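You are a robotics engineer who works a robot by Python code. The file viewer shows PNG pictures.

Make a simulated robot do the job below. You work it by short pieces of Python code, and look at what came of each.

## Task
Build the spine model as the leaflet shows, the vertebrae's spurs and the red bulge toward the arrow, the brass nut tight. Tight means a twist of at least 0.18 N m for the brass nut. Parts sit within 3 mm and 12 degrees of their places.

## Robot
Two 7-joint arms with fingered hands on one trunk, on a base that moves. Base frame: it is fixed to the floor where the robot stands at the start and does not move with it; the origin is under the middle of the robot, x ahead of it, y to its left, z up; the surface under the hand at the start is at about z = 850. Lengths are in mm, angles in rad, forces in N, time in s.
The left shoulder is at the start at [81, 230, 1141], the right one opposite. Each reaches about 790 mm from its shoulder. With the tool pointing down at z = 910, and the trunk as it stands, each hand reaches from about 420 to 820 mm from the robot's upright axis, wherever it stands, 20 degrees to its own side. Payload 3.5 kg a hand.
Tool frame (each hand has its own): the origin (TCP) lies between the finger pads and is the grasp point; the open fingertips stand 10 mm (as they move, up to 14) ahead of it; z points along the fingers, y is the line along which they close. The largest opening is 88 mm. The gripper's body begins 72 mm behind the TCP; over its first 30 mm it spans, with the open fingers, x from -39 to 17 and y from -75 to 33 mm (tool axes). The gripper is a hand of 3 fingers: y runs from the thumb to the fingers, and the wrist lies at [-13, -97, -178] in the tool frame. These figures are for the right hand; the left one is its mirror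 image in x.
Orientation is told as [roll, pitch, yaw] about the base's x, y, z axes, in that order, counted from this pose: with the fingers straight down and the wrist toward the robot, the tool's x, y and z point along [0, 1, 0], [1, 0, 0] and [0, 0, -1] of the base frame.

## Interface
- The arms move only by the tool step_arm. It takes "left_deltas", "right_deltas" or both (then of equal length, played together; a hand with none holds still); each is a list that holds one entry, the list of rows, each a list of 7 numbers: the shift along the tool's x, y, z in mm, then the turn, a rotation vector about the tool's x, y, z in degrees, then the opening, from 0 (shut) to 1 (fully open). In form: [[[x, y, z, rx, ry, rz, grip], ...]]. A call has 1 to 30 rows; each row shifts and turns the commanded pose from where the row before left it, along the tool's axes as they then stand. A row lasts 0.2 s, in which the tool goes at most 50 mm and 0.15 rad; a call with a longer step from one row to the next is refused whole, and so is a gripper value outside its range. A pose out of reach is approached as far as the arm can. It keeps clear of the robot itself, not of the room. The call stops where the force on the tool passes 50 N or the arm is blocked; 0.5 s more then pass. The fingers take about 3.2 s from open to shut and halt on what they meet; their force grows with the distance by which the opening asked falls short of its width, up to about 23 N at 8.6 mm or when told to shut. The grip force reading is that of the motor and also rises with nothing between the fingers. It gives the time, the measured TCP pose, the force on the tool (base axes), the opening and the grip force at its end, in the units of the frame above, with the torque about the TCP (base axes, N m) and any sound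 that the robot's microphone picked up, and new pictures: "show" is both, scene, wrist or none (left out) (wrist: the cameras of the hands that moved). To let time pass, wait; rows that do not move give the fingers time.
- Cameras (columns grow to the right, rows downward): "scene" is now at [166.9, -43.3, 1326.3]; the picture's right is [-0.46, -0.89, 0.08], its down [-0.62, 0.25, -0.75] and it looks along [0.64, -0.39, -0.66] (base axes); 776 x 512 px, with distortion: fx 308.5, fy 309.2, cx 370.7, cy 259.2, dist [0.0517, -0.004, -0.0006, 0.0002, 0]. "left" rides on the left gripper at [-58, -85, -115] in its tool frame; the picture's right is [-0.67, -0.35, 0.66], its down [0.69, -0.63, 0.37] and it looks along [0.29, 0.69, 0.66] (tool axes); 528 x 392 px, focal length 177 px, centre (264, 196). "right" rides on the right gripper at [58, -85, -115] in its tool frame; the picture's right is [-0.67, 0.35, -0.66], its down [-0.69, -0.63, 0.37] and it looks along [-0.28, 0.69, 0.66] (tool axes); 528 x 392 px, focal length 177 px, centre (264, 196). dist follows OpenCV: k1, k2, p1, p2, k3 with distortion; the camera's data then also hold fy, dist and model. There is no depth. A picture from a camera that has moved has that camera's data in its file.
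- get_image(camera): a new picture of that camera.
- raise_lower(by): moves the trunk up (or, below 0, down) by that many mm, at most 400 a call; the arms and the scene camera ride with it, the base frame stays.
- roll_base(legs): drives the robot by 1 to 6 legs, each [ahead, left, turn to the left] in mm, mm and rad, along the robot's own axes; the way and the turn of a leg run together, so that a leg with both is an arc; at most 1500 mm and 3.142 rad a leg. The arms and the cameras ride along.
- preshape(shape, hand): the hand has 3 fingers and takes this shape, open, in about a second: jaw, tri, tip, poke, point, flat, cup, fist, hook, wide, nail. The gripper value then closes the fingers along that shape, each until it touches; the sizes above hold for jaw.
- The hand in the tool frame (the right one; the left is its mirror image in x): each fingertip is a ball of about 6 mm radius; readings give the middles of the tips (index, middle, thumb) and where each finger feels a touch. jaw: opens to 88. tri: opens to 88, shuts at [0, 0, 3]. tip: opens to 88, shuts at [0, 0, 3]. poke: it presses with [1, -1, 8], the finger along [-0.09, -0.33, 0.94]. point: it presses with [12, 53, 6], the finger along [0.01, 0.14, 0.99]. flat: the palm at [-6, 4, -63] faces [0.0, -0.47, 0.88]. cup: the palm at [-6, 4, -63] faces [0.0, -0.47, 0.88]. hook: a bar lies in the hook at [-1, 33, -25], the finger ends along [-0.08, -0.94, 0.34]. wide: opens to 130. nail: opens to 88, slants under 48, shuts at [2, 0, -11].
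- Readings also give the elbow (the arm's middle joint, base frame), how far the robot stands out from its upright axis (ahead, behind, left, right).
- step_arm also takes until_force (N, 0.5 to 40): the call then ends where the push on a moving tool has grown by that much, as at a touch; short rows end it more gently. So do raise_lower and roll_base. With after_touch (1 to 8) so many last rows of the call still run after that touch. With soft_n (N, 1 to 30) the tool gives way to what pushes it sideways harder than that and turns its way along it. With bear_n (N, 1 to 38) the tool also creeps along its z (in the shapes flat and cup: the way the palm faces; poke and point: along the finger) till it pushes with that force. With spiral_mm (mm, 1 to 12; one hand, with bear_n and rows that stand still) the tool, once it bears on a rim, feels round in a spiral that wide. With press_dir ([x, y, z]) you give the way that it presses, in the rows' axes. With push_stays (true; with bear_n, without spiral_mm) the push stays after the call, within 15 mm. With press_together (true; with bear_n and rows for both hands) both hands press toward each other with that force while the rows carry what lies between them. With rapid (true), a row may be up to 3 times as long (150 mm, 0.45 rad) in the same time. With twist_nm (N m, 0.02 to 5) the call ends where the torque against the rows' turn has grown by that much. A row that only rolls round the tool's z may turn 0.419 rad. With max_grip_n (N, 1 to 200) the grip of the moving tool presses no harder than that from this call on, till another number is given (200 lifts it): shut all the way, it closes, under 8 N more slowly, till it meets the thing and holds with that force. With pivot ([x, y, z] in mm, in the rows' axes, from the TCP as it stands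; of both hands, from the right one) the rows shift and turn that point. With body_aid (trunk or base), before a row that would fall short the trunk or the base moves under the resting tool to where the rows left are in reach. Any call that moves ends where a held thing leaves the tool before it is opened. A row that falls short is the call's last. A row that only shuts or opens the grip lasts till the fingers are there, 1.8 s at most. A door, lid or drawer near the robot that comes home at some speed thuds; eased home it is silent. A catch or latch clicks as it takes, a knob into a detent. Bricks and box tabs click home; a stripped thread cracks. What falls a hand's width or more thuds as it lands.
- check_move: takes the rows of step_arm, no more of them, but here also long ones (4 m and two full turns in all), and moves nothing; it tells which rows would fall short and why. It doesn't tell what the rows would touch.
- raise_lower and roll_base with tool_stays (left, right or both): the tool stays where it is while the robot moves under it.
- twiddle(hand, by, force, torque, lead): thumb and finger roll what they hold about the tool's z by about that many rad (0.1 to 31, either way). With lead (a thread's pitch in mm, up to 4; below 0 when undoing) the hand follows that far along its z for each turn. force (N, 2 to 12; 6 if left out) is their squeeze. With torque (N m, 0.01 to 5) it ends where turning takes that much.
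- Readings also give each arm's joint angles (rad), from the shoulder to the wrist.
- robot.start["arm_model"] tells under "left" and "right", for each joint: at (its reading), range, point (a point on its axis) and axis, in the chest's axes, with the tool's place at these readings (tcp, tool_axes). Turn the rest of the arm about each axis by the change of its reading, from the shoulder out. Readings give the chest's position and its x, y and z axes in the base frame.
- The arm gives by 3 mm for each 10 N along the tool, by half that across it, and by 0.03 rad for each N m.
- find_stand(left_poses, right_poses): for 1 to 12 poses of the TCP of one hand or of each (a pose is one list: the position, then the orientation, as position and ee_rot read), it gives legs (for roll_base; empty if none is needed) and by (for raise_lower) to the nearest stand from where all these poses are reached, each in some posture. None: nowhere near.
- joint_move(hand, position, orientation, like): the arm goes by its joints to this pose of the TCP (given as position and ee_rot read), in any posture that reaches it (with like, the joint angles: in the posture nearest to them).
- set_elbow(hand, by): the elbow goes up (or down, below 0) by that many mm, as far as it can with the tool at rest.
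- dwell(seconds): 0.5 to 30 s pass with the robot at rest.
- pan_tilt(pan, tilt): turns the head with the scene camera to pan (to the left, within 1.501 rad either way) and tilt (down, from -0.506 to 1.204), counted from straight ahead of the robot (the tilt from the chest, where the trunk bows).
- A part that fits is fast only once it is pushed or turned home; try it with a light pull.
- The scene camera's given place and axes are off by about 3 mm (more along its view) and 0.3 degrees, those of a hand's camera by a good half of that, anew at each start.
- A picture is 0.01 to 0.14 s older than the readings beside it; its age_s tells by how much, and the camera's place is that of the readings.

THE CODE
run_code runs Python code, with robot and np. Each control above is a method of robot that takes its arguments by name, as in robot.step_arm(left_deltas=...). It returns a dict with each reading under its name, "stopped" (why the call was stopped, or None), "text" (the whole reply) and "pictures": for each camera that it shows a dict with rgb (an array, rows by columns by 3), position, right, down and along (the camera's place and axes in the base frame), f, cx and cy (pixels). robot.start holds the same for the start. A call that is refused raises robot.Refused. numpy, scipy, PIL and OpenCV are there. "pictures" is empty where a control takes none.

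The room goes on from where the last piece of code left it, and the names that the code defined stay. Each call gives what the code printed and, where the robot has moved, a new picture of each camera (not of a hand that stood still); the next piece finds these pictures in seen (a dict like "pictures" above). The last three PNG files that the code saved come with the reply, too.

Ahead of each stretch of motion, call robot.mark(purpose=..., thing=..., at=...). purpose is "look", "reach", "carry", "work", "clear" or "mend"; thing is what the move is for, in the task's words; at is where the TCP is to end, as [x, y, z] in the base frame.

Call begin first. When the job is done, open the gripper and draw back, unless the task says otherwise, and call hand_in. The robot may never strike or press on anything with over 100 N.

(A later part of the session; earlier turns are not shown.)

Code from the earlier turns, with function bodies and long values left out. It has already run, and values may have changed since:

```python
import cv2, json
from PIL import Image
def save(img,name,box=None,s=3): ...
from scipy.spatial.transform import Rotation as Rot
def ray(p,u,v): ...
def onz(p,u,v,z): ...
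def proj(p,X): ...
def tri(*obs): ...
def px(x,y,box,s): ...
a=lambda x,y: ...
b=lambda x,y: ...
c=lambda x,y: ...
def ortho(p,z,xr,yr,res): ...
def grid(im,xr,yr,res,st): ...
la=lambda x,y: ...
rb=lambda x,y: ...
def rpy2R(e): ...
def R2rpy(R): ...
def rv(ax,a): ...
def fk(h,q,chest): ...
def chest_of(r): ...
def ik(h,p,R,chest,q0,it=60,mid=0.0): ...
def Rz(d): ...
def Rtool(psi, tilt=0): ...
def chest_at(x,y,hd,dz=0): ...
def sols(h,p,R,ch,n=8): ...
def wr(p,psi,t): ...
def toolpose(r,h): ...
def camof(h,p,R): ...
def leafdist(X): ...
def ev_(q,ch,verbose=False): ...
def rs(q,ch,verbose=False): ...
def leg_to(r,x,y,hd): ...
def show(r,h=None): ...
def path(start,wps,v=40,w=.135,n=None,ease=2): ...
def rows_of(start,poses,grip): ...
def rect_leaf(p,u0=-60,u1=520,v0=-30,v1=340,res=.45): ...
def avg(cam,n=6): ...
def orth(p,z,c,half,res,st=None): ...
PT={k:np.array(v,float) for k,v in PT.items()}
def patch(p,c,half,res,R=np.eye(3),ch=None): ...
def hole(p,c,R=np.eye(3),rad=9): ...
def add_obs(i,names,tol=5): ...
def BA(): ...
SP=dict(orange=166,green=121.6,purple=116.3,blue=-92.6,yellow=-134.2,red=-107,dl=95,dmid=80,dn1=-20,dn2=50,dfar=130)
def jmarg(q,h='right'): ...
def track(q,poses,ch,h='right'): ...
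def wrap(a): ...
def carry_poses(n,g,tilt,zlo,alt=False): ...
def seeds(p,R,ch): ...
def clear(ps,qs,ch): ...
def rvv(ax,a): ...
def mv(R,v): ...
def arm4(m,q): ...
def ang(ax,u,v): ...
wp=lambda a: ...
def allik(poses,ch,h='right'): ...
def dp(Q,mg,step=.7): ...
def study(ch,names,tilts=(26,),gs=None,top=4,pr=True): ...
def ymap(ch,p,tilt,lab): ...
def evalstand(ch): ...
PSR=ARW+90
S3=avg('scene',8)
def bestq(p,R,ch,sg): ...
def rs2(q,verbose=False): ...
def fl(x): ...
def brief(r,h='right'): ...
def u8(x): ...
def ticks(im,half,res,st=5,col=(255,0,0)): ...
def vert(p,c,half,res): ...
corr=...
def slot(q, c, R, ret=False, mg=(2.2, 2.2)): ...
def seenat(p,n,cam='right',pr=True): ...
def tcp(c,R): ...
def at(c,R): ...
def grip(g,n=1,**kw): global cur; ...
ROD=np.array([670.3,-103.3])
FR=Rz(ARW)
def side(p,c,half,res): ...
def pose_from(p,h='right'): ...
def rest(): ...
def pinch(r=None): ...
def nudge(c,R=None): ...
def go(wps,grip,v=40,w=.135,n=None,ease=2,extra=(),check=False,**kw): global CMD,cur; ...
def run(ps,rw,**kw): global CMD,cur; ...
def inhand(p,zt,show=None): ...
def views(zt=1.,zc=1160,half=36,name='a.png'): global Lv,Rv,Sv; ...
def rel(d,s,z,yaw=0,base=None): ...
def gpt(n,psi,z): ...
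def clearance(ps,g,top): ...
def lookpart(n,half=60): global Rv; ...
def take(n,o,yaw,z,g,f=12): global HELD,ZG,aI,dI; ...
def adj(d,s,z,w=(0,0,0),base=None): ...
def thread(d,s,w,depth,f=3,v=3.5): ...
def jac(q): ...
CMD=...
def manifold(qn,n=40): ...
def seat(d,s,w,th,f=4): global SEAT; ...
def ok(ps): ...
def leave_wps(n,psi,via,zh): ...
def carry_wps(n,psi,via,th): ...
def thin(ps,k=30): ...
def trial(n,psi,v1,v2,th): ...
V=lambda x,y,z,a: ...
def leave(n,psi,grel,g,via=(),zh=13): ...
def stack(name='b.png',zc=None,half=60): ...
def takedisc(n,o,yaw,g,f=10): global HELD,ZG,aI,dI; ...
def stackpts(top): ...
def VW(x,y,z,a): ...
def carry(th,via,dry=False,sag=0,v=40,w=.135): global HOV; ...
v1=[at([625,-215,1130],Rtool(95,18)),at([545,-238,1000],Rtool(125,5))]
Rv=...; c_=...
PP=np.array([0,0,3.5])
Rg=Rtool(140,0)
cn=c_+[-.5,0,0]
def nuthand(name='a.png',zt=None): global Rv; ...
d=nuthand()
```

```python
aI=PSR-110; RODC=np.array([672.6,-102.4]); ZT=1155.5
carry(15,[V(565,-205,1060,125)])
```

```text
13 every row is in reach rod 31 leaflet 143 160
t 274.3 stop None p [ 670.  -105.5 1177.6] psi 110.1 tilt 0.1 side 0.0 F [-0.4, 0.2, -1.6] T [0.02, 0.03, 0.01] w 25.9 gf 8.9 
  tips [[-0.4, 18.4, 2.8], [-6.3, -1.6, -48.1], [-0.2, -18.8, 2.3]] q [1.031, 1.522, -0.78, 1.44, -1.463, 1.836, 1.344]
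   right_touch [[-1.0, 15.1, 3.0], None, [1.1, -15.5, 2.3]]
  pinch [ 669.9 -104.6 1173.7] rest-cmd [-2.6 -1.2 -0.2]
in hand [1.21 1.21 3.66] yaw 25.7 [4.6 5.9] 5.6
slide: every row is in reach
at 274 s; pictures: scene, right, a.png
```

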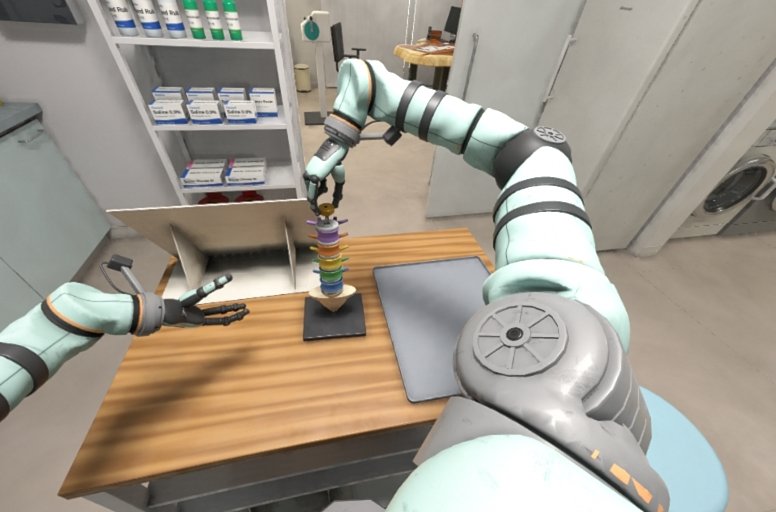

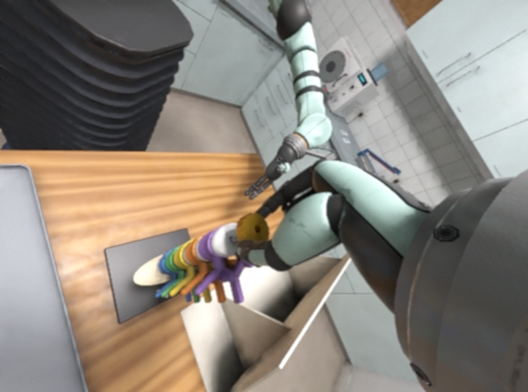

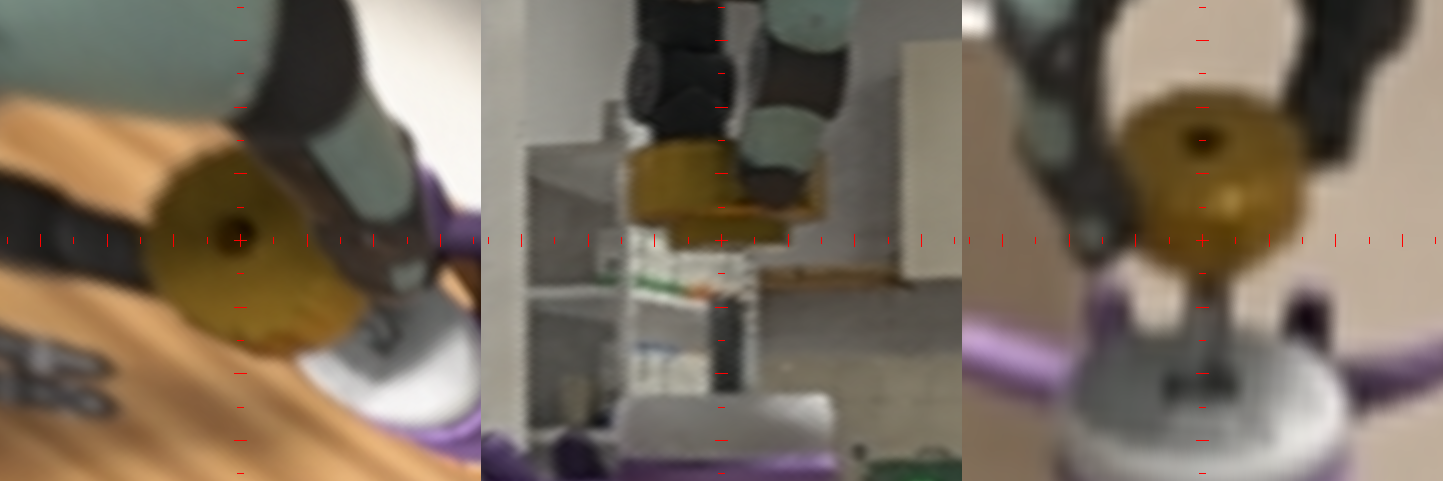

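```python
Lv,Sv=avg('left',12),avg('scene',12)
def gam(im): return u8(255*(np.clip(im,0,255)/255)**.6)
def side2(p,c,half,res):
    d=np.array(c)-p['position']; d/=np.linalg.norm(d); lf=np.cross([0,0,1],d); lf/=np.linalg.norm(lf); up_=np.cross(d,lf); M=np.stack([up_,lf,d],1)
    return np.ascontiguousarray(gam(patch(p,c,half,res,M)[0])),M
def overlay(cn,tx,ty,stud,name='a.png',zc=1163,half=24,draw=True):
    ims=[]; Rn=Rot.from_rotvec(np.radians([tx,ty,0])).as_matrix(); res=half/250; th=np.linspace(0,2*np.pi,40)
    for (cam,p),st_ in zip((('left',Lv),('scene',Sv),('right',Rv)),stud):
        q=corr(cam,p); c=np.array([*ROD,zc]); im,M=side2(q,c,half,res)
        def dr(X,col):
            X=X+M[:,1]*st_[0]+M[:,0]*st_[1]; D=X-q['position']; X2=q['position']+D*(((c-q['position'])@M[:,2])/(D@M[:,2]))[:,None]-c
            for a_,b_ in zip(X2@M[:,0],X2@M[:,1]): cv2.circle(im,(int(round(250-b_/res)),int(round(250-a_/res))),1,col,-1)
        circ=lambda r,z:np.stack([r*np.cos(th),r*np.sin(th),0*th+z],1)
        if draw:
            for r,z in ((14.4,0),(14.4,-10),(8.7,-15),(2.7,0)): dr(circ(r,z)@Rn.T+cn,(255,0,0))
            for r,z in ((2.5,1156),(2.5,1141)): dr(circ(r,z)+[*ROD,0],(0,255,0))
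            dr((circ(1,0)*[15,21,1])@FR.T+[*ROD,1140.5],(0,255,255))
        ims.append(im)
    Image.fromarray(np.hstack(ims)).save(name)
overlay(np.array([*ROD,1178.]),0,0,[(-.8,-3.8),(-1,-1),(0,0)]); overlay(0,0,0,[(0,0)]*3,'b.png',draw=False)
```

```text
at 274 s; pictures: a.png, b.png
```

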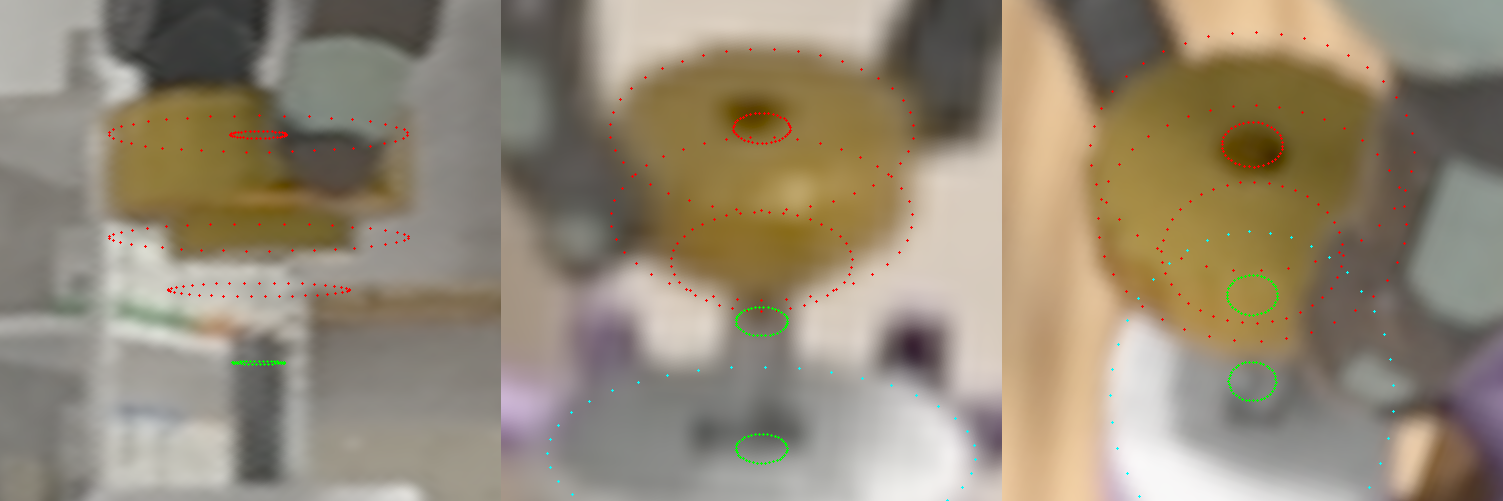

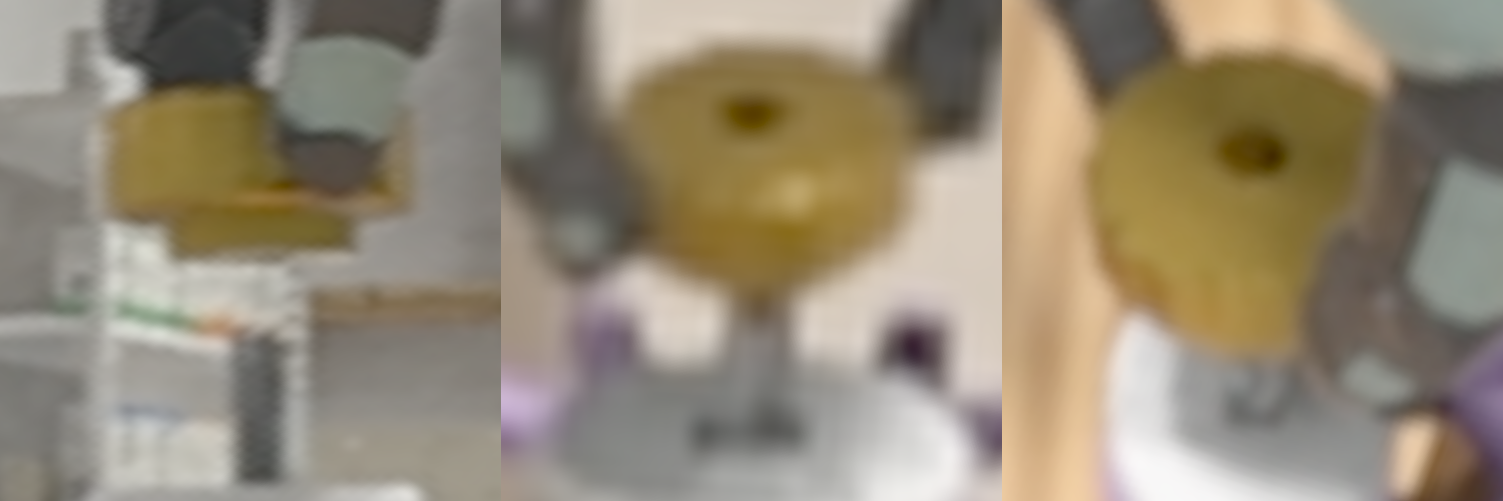

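```python
robot.mark(purpose='carry',thing='brass nut',at=fl([*ROD,1167]))
ps=path(CMD,[adj(.5,.1,-4)],n=2,ease=0); ps+=path(ps[-1],[adj(.5,.1,-17)],v=1.,ease=0)
run(ps,rows_of(CMD,ps,0.),until_force=2.5)
def nutviews(zc=1155):
    global Rv,Lv,Sv
    Rv,Lv,Sv=avg('right',4),avg('left',8),avg('scene',8); overlay(0,0,0,[(0,0)]*3,'a.png',zc=zc,half=28,draw=False)
nutviews()
```

```text
t 278.3 stop stopped in row 16 (right hand): the force on the tool changed by as much as was asked; the commanded pose now lies on the row's line, as far along as the tool got p [ 671.  -104.3 1160. ] psi 110.1 tilt 0.0 side 0.0 F [-0.4, 1.1, -1.3] T [0.0, 0.0, 0.01] w 25.8 gf 8.8 
  tips [[0.4, 18.5, 3.2], [-6.3, -1.6, -48.1], [0.6, -19.3, 1.7]] q [0.99, 1.518, -0.777, 1.452, -1.447, 1.789, 1.344]
   right_touch [[-0.7, 14.4, 2.9], None, [0.5, -14.7, 1.7]]
   stopped in row 16 (right hand) the force on the tool changed by as much as was asked; the commanded pose now lies on the row's line, as far along as the tool got
  pinch [ 671.3 -103.8 1156.9] rest-cmd [-1.6 -0.4 -0. ]
at 278 s; pictures: scene, right, a.png
```

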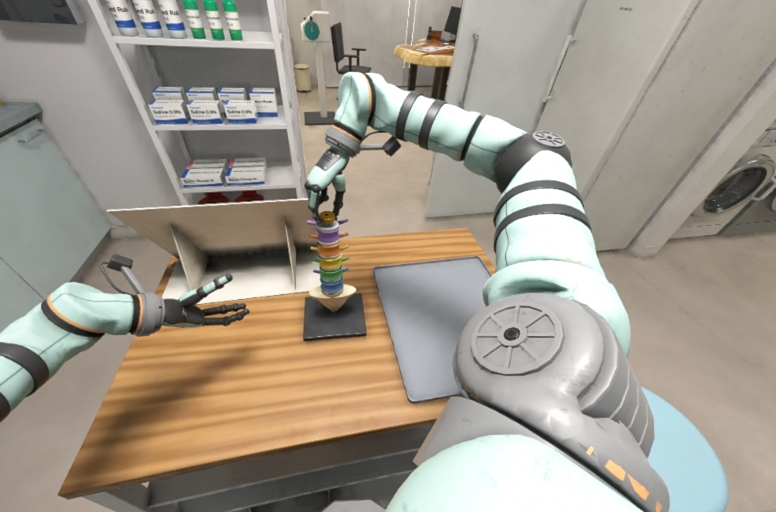

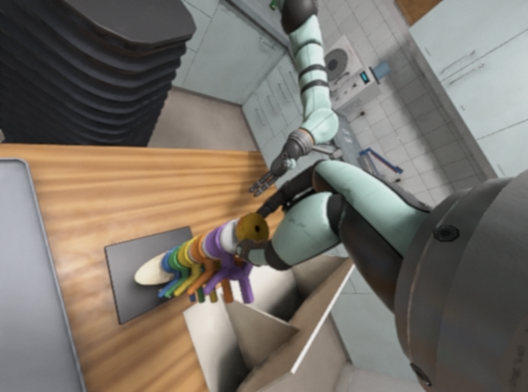

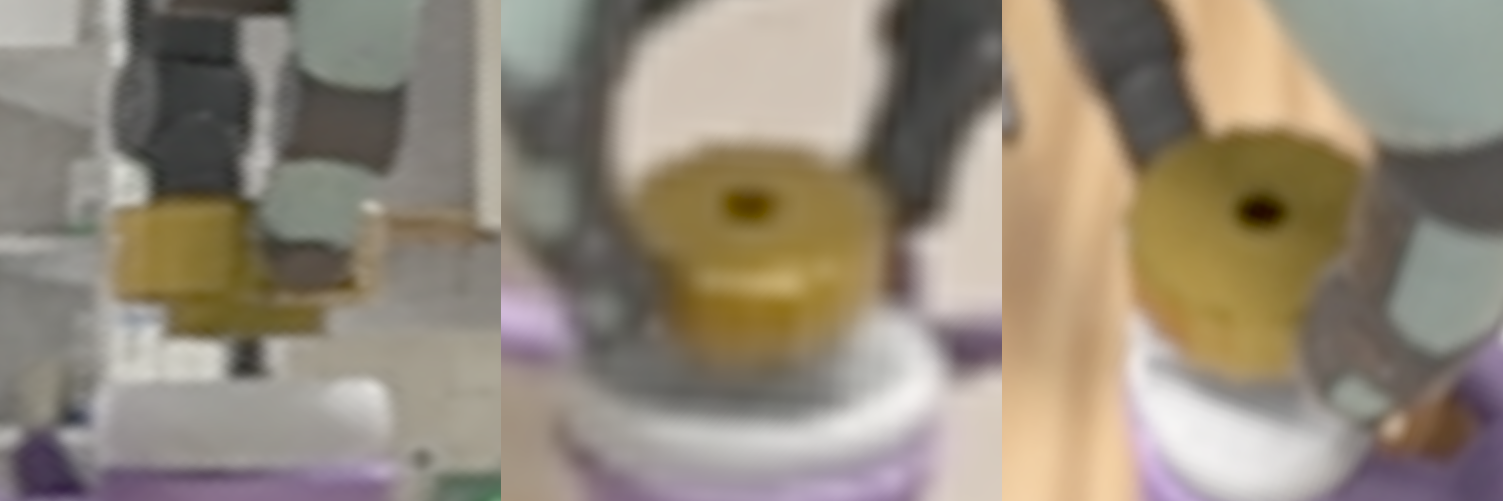

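```python
robot.mark(purpose='work',thing='brass nut',at=fl([*ROD,1155]))
S_before=Sv
cur=robot.twiddle(hand='right',by=6.28,force=6,torque=0.1,lead=1.5)
brief(cur); print(pinch().round(1)); nutviews()
```

```text
t 298.8 stop None p [ 671.5 -103.7 1159.8] psi 110.1 tilt 0.0 side 0.0 F [0.3, -0.1, 0.9] T [-0.03, -0.01, 0.01] w 30.6 gf 0.0 
  tips [[7.0, 21.6, 4.2], [-7.1, -2.5, -41.4], [-6.2, -22.0, 2.8]] q [0.988, 1.517, -0.778, 1.452, -1.449, 1.785, 1.346]
   fingers rolled 6.248
   strokes 10
[ 671.5 -103.4 1155.6]
at 299 s; pictures: scene, right, a.png
```

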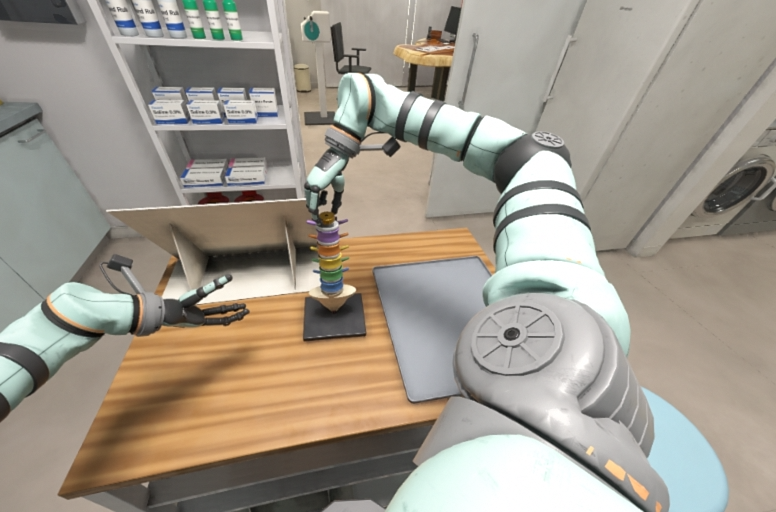

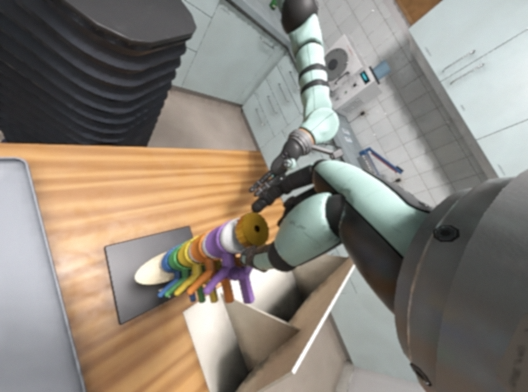

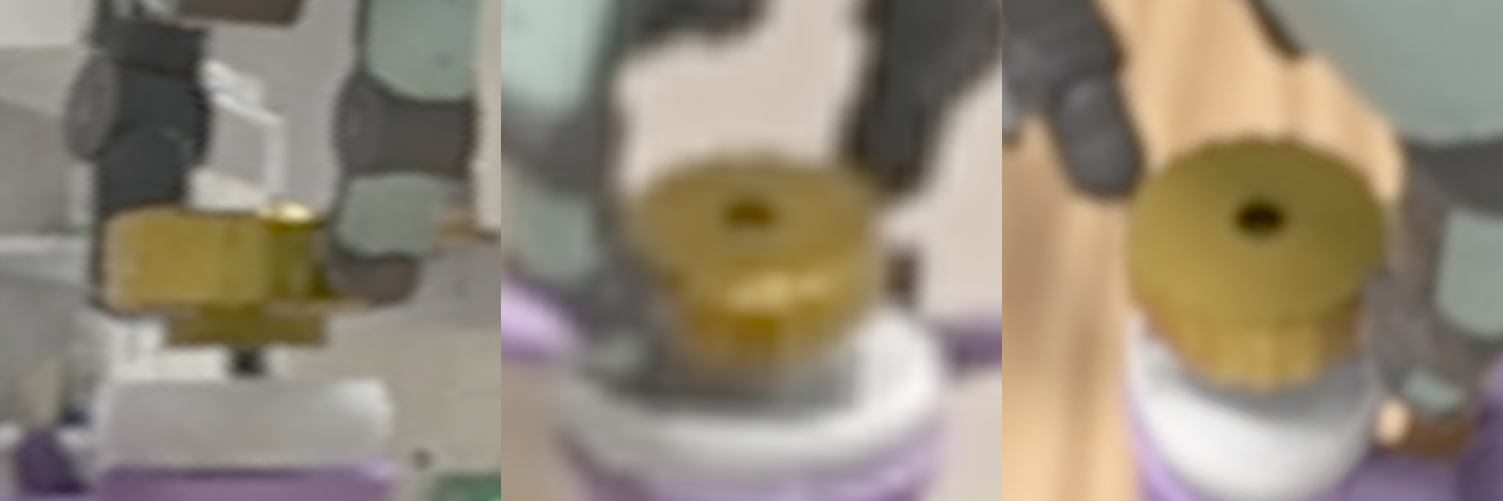

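```python
cur=robot.twiddle(hand='right',by=18.8,force=6,torque=0.1,lead=1.1)
brief(cur); print(pinch().round(1)); nutviews()
```

```text
t 371.6 stop the twist at the wrist rose to the torque asked for p [ 672.2 -105.1 1154.3] psi 123.4 tilt 0.2 side 0.0 F [0.3, -0.9, 0.1] T [0.02, -0.02, 0.02] w 33.7 gf 0.0 
  tips [[0.0, 21.6, 2.9], [-6.8, -3.9, -40.6], [0.2, -22.4, 2.0]] q [1.082, 1.449, -0.866, 1.353, -1.541, 2.0, 1.033]
   left_mean force [-0.17, 0.01, -0.01]
   right_mean force [-0.07, -0.18, -0.23]
   fingers rolled 18.518
   strokes 28
[ 671.4 -104.6 1151. ]
at 372 s; pictures: scene, right, a.png
```

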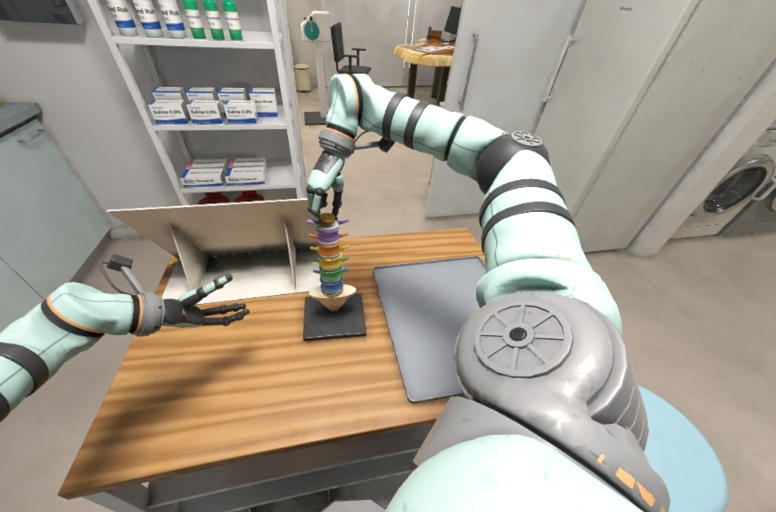

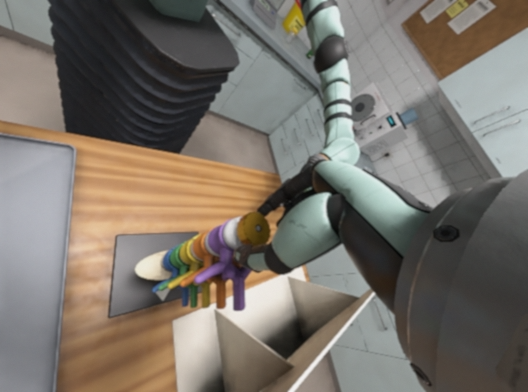

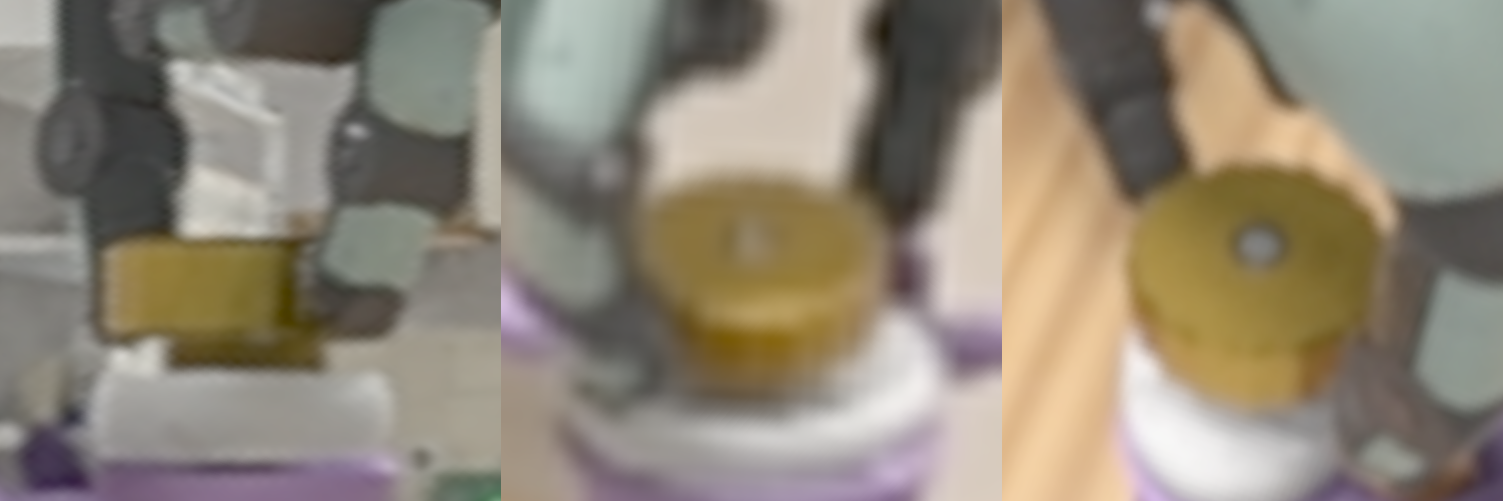

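```python
def basecheck(name='b.png'):
    Sn=avg('scene',6); Rn=avg('right',4)
    Image.fromarray(np.hstack([ticks(patch(corr(c_,p),[*ROD,863],110,.5,FR)[0],110,.5,10) for c_,p in (('scene',S3),('scene',Sn),('right',Rn))])).save(name)
basecheck('c.png')
cur=robot.twiddle(hand='right',by=3.0,force=10,torque=0.25,lead=1.0)
brief(cur); print(cur['text'][-420:]); print(pinch().round(1)); nutviews(); basecheck()
```

```text
t 394.5 stop the twist at the wrist rose to the torque asked for p [ 670.4 -100.5 1153.7] psi 124.7 tilt -0.0 side -0.2 F [0.1, 0.5, -0.4] T [-0.01, -0.02, 0.02] w 36.3 gf 0.0 
  tips [[-0.2, 23.3, 3.3], [-8.1, -2.5, -39.6], [-1.2, -25.3, 1.4]] q [1.082, 1.436, -0.862, 1.354, -1.557, 2.014, 1.014]
   left_mean force [-0.18, -0.18, 0.08]
   right_mean force [-0.39, 0.11, 0.1]
   fingers rolled 1.78
   strokes 4
014]
right_elbow: [488.3, -321.1, 1298.1]
trunk travel left (down, up): [-341.0, 114.0]
robot x, y, heading: [98.0, 44.1, 0.482]
stands out: [602.0, 264.0, 305.0, 567.0]
chest position: [84.7, 33.8, 1264.9]
chest axes: [[0.886, 0.4621, -0.0388], [-0.4624, 0.8867, 0.002], [0.0354, 0.0162, 0.9992]]
head pan, tilt: [-0.871, 0.7]
fingers rolled: 1.78
strokes: 4
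stopped: the twist at the wrist rose to the torque asked for
[ 669.8 -101.7 1149.6]
at 394 s; pictures: scene, right, c.png, a.png, b.png
```

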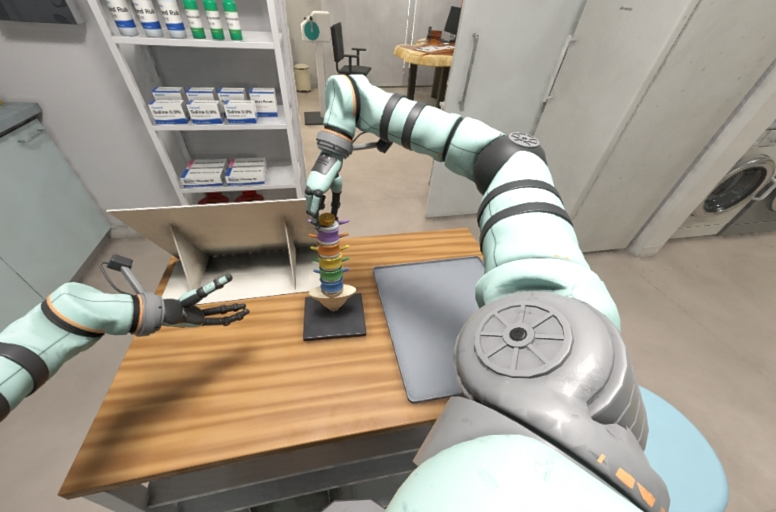

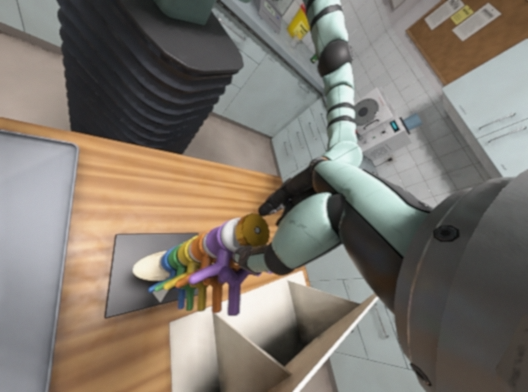

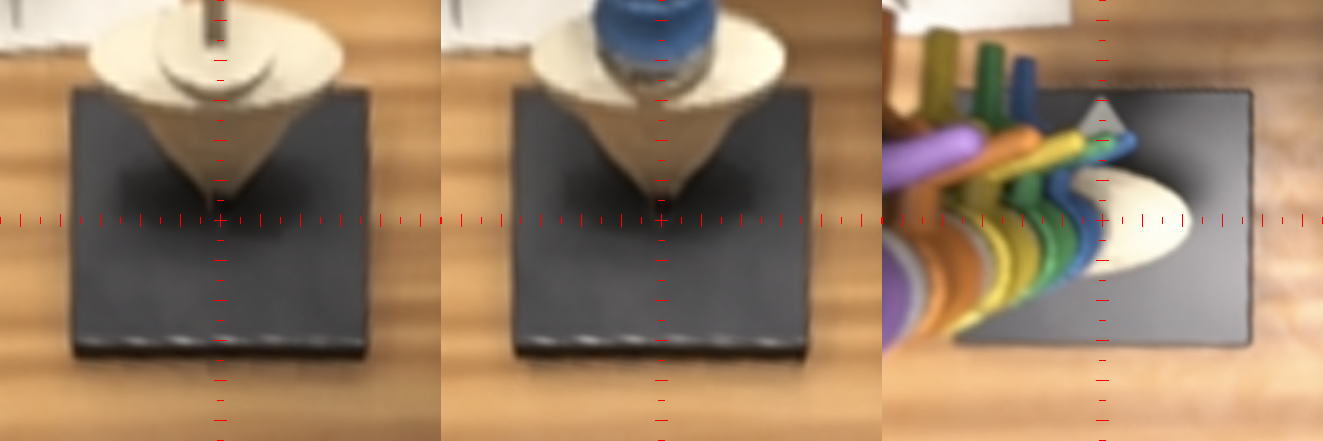

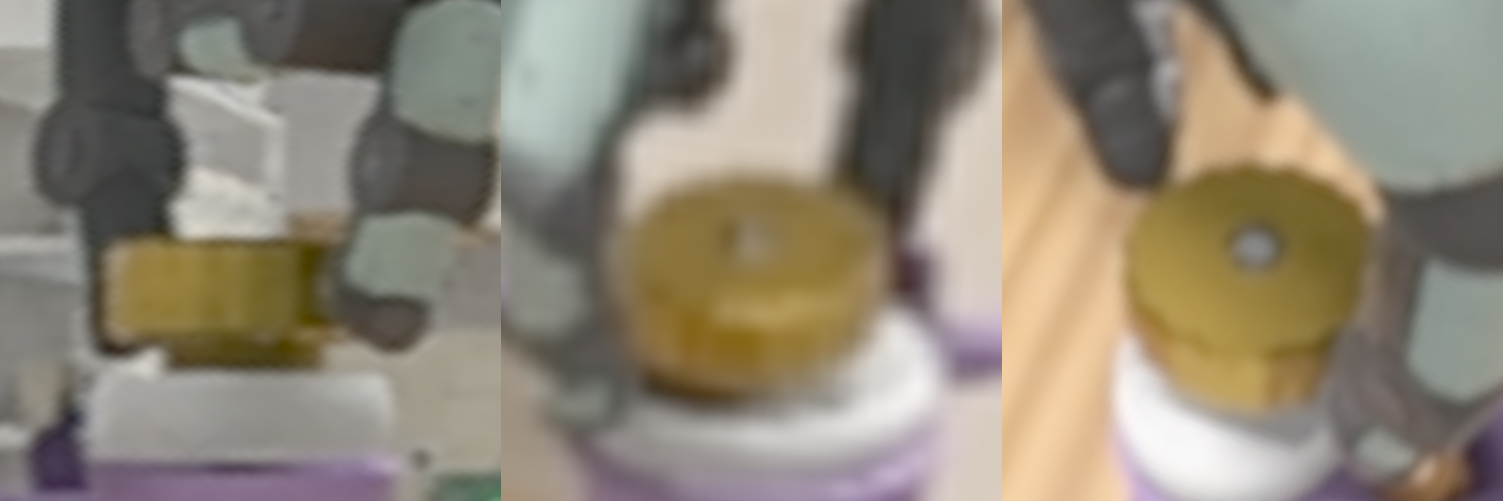

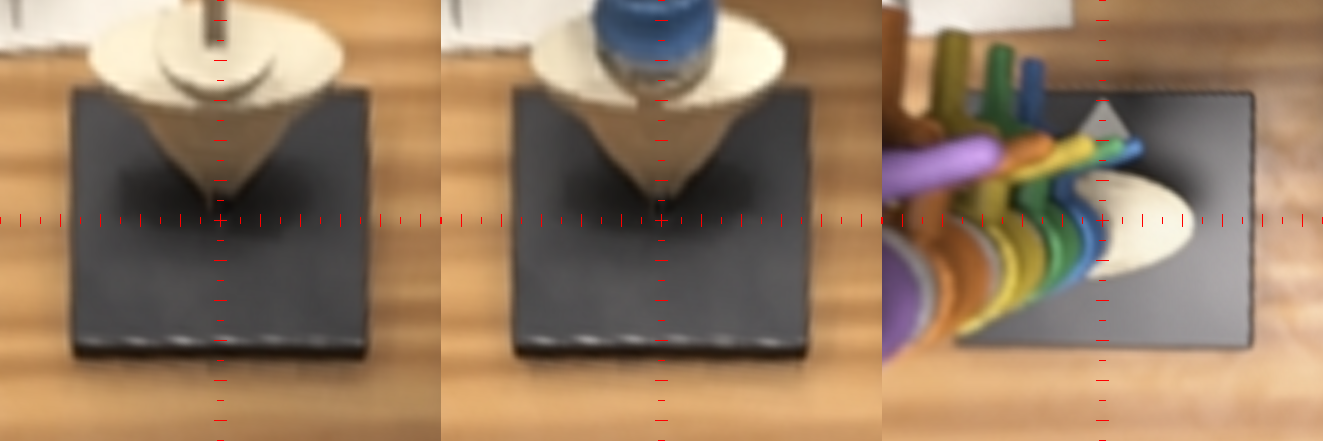

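```python
Rv=avg('right',6); q=corr('right',Rv); P_,R=pose_from(Rv); F=R@Rtool(90,0).T; c0=P_+R@PP
Image.fromarray(ticks(patch(q,c0+F[:,2]*6.3,30,.1,F)[0]*1.3,30,.1)).save('a.png')
Sn=corr('scene',avg('scene',8))
Image.fromarray(np.hstack([ticks(patch(q,[*ROD,1122],75,.25,FR)[0],75,.25,10),ticks(patch(Sn,[*ROD,1125],75,.25,FR)[0],75,.25,10)])).save('b.png')
```

```text
at 394 s; pictures: a.png, b.png
```

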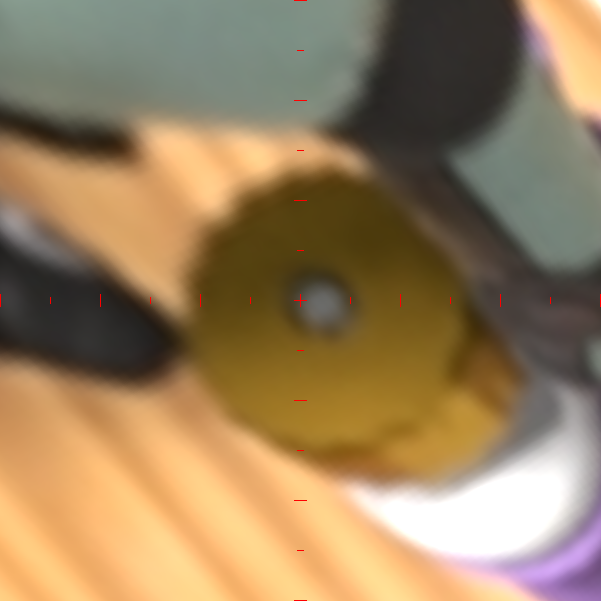

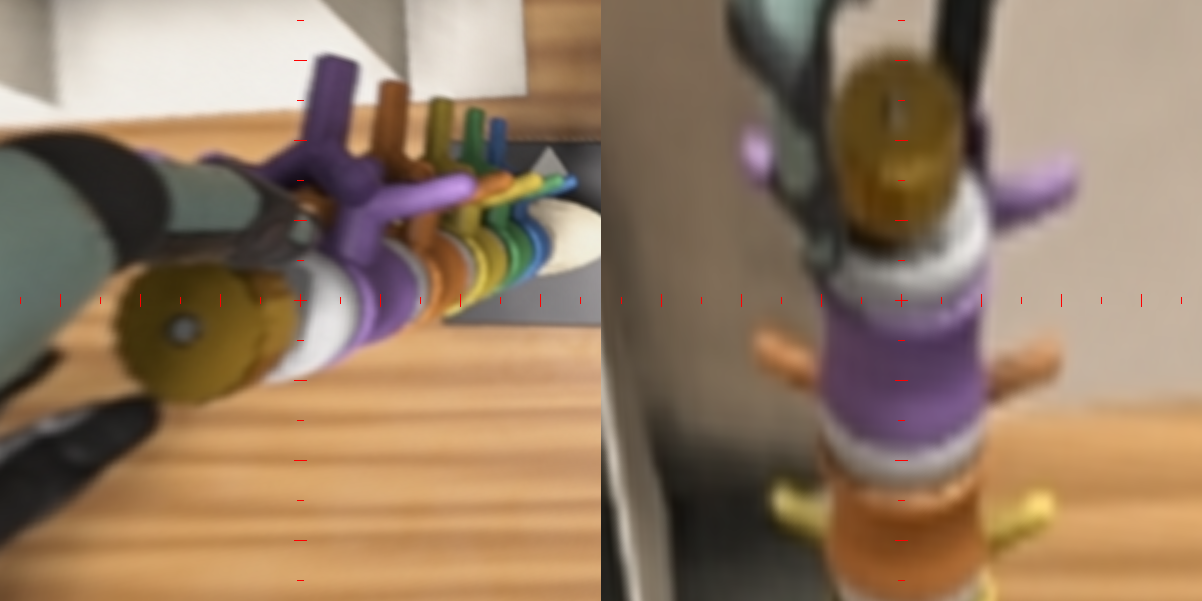

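```python
ims=[]
for qq,zc in ((q,1138.5),(Sn,1138.5)):
    hc=hole(dict(qq,rgb=255-qq['rgb'][...,[2,2,2]]),[*ROD,1156.3],rad=6); print(hc)
    im=np.ascontiguousarray(u8(patch(qq,[hc[0],hc[1],zc],33,.1,FR)[0])); th=np.linspace(0,2*np.pi,60)
    for a_,col in ((0,(255,0,0)),(-12,(0,160,0))):
        E=np.stack([15.3*np.cos(th),21*np.sin(th),0*th],1)@Rz(a_).T
        for e in E: cv2.circle(im,(int(330-e[1]*10),int(330-e[0]*10)),1,col,-1)
    ims.append(im)
Image.fromarray(np.hstack(ims)).save('a.png')
```

```text
[ 670.55058718 -104.25420217 1156.3       ]
[ 669.84628991 -103.58430162 1156.3       ]
at 394 s; pictures: a.png
```

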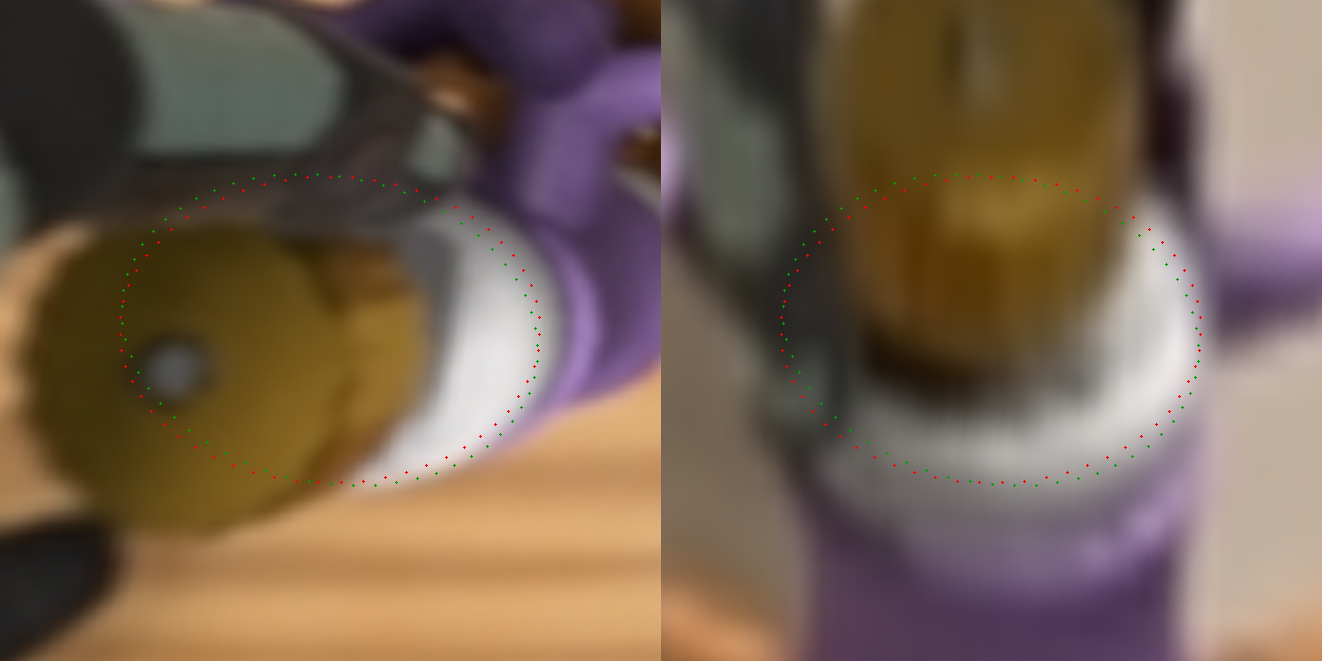

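```python
CMD=rest(); F=CMD[1]@Rtool(90,0).T
robot.mark(purpose='work',thing='brass nut',at=fl(CMD[0]+F@[-.6,-2.2,1.6]))
go([(CMD[0]+F@[-.6,-2.2,1.6],CMD[1])],.41,n=2,ease=0)
grip(0.,max_grip_n=17); T0_=cur['right_ft_torque']; RA=avg('right',4)
cur=robot.step_arm(right_deltas=[[[0,0,0,0,0,1.2,0.]]*28],twist_nm=0.22); brief(cur); RB=avg('right',4)
Image.fromarray(np.hstack([ticks(patch(corr('right',p),[*ROD,1156.3],33,.1,FR)[0]*1.3,33,.1) for p in (RA,RB)])).save('b.png')
```

```text
t 395.3 stop None p [ 670.6 -104.2 1155.3] psi 124.7 tilt -0.0 side -0.2 F [-0.2, -0.2, 0.4] T [-0.01, 0.01, 0.0] w 36.3 gf 0.0 
  tips [[-0.2, 23.3, 3.3], [-8.1, -2.5, -39.6], [0.5, -25.7, 2.0]] q [1.086, 1.44, -0.864, 1.347, -1.56, 2.023, 1.002]
  pinch [ 671.2 -103.8 1151.8] rest-cmd [0.7 0.1 0.6]
t 396.6 stop None p [ 670.2 -104.3 1155.3] psi 124.7 tilt 0.0 side -0.1 F [-1.9, -1.3, 0.2] T [0.01, 0.01, -0.01] w 27.5 gf 7.9 
  tips [[-0.1, 18.7, 2.8], [-7.7, -2.9, -45.2], [0.1, -19.4, 2.6]] q [1.086, 1.44, -0.866, 1.347, -1.56, 2.023, 1.002]
   left_mean force [-0.08, 0.26, -0.02]
   right_mean force [-0.47, -0.2, -0.16]
   right_touch [[-0.8, 16.7, 2.8], None, [-1.1, -15.1, 1.9]]
t 405.1 stop stopped in row 28 (right hand): the torque grew by the amount asked; the commanded pose is now the measured one p [ 670.2 -103.7 1155.5] psi 93.7 tilt 0.1 side -0.3 F [1.1, 0.6, -0.3] T [0.06, 0.03, 0.25] w 23.2 gf 16.9 
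  tips [[-0.2, 16.8, 3.4], [-7.2, -1.9, -48.9], [-0.4, -18.1, 1.9]] q [0.85, 1.599, -0.674, 1.592, -1.389, 1.52, 1.73]
   right_touch [[-1.6, 13.9, 3.0], None, [-0.8, -14.2, 3.3]]
   stopped in row 28 (right hand) the torque grew by the amount asked; the commanded pose is now the measured one
at 405 s; pictures: scene, right, b.png
```

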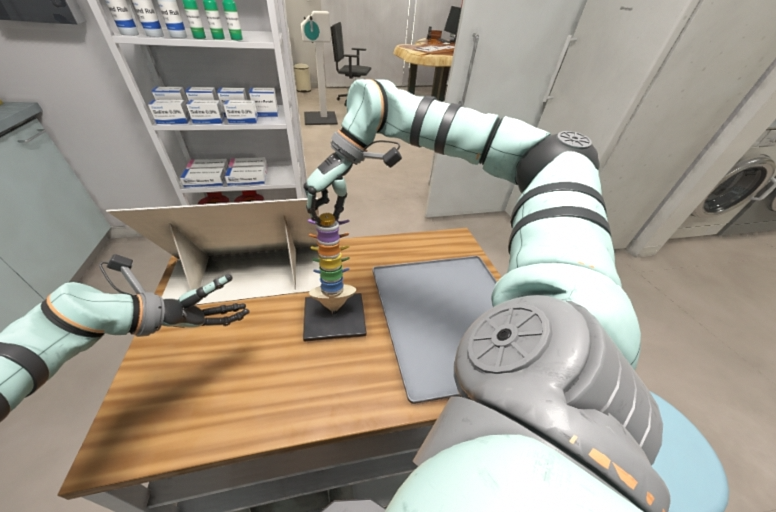

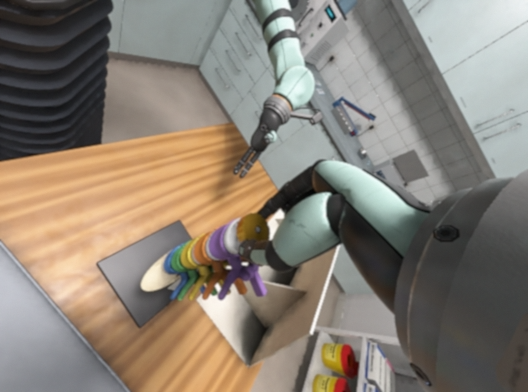

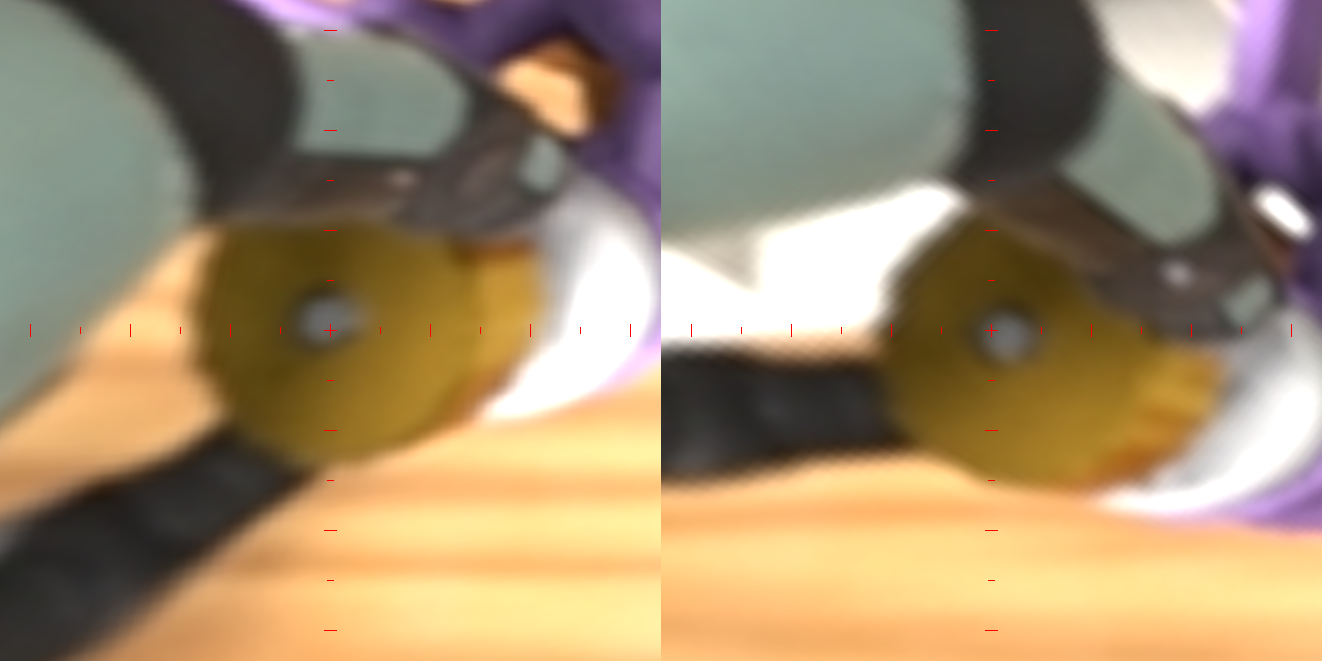

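```python
for i in range(3):
    cur=robot.dwell(seconds=.5); print(cur['right_ft_torque'],cur.get('right_mean force'),cur['right_grip_force'],[k for k in cur if 'sound' in k or 'heard' in k])
basecheck('c.png')
q=corr('right',avg('right',4)); Sn=corr('scene',avg('scene',8))
Image.fromarray(np.hstack([ticks(patch(q,[*ROD,1122],75,.25,FR)[0],75,.25,10),ticks(patch(Sn,[*ROD,1125],75,.25,FR)[0],75,.25,10)])).save('b.png'); nutviews(1145)
```

```text
[0.0, 0.0, 0.23] [1.48, 0.88, -0.36] 17.4 []
[0.06, 0.02, 0.24] [1.44, 0.96, 0.25] 16.8 []
[0.02, 0.01, 0.2] [1.48, 1.19, 0.38] 17.7 []
at 407 s; pictures: scene, c.png, b.png, a.png
```

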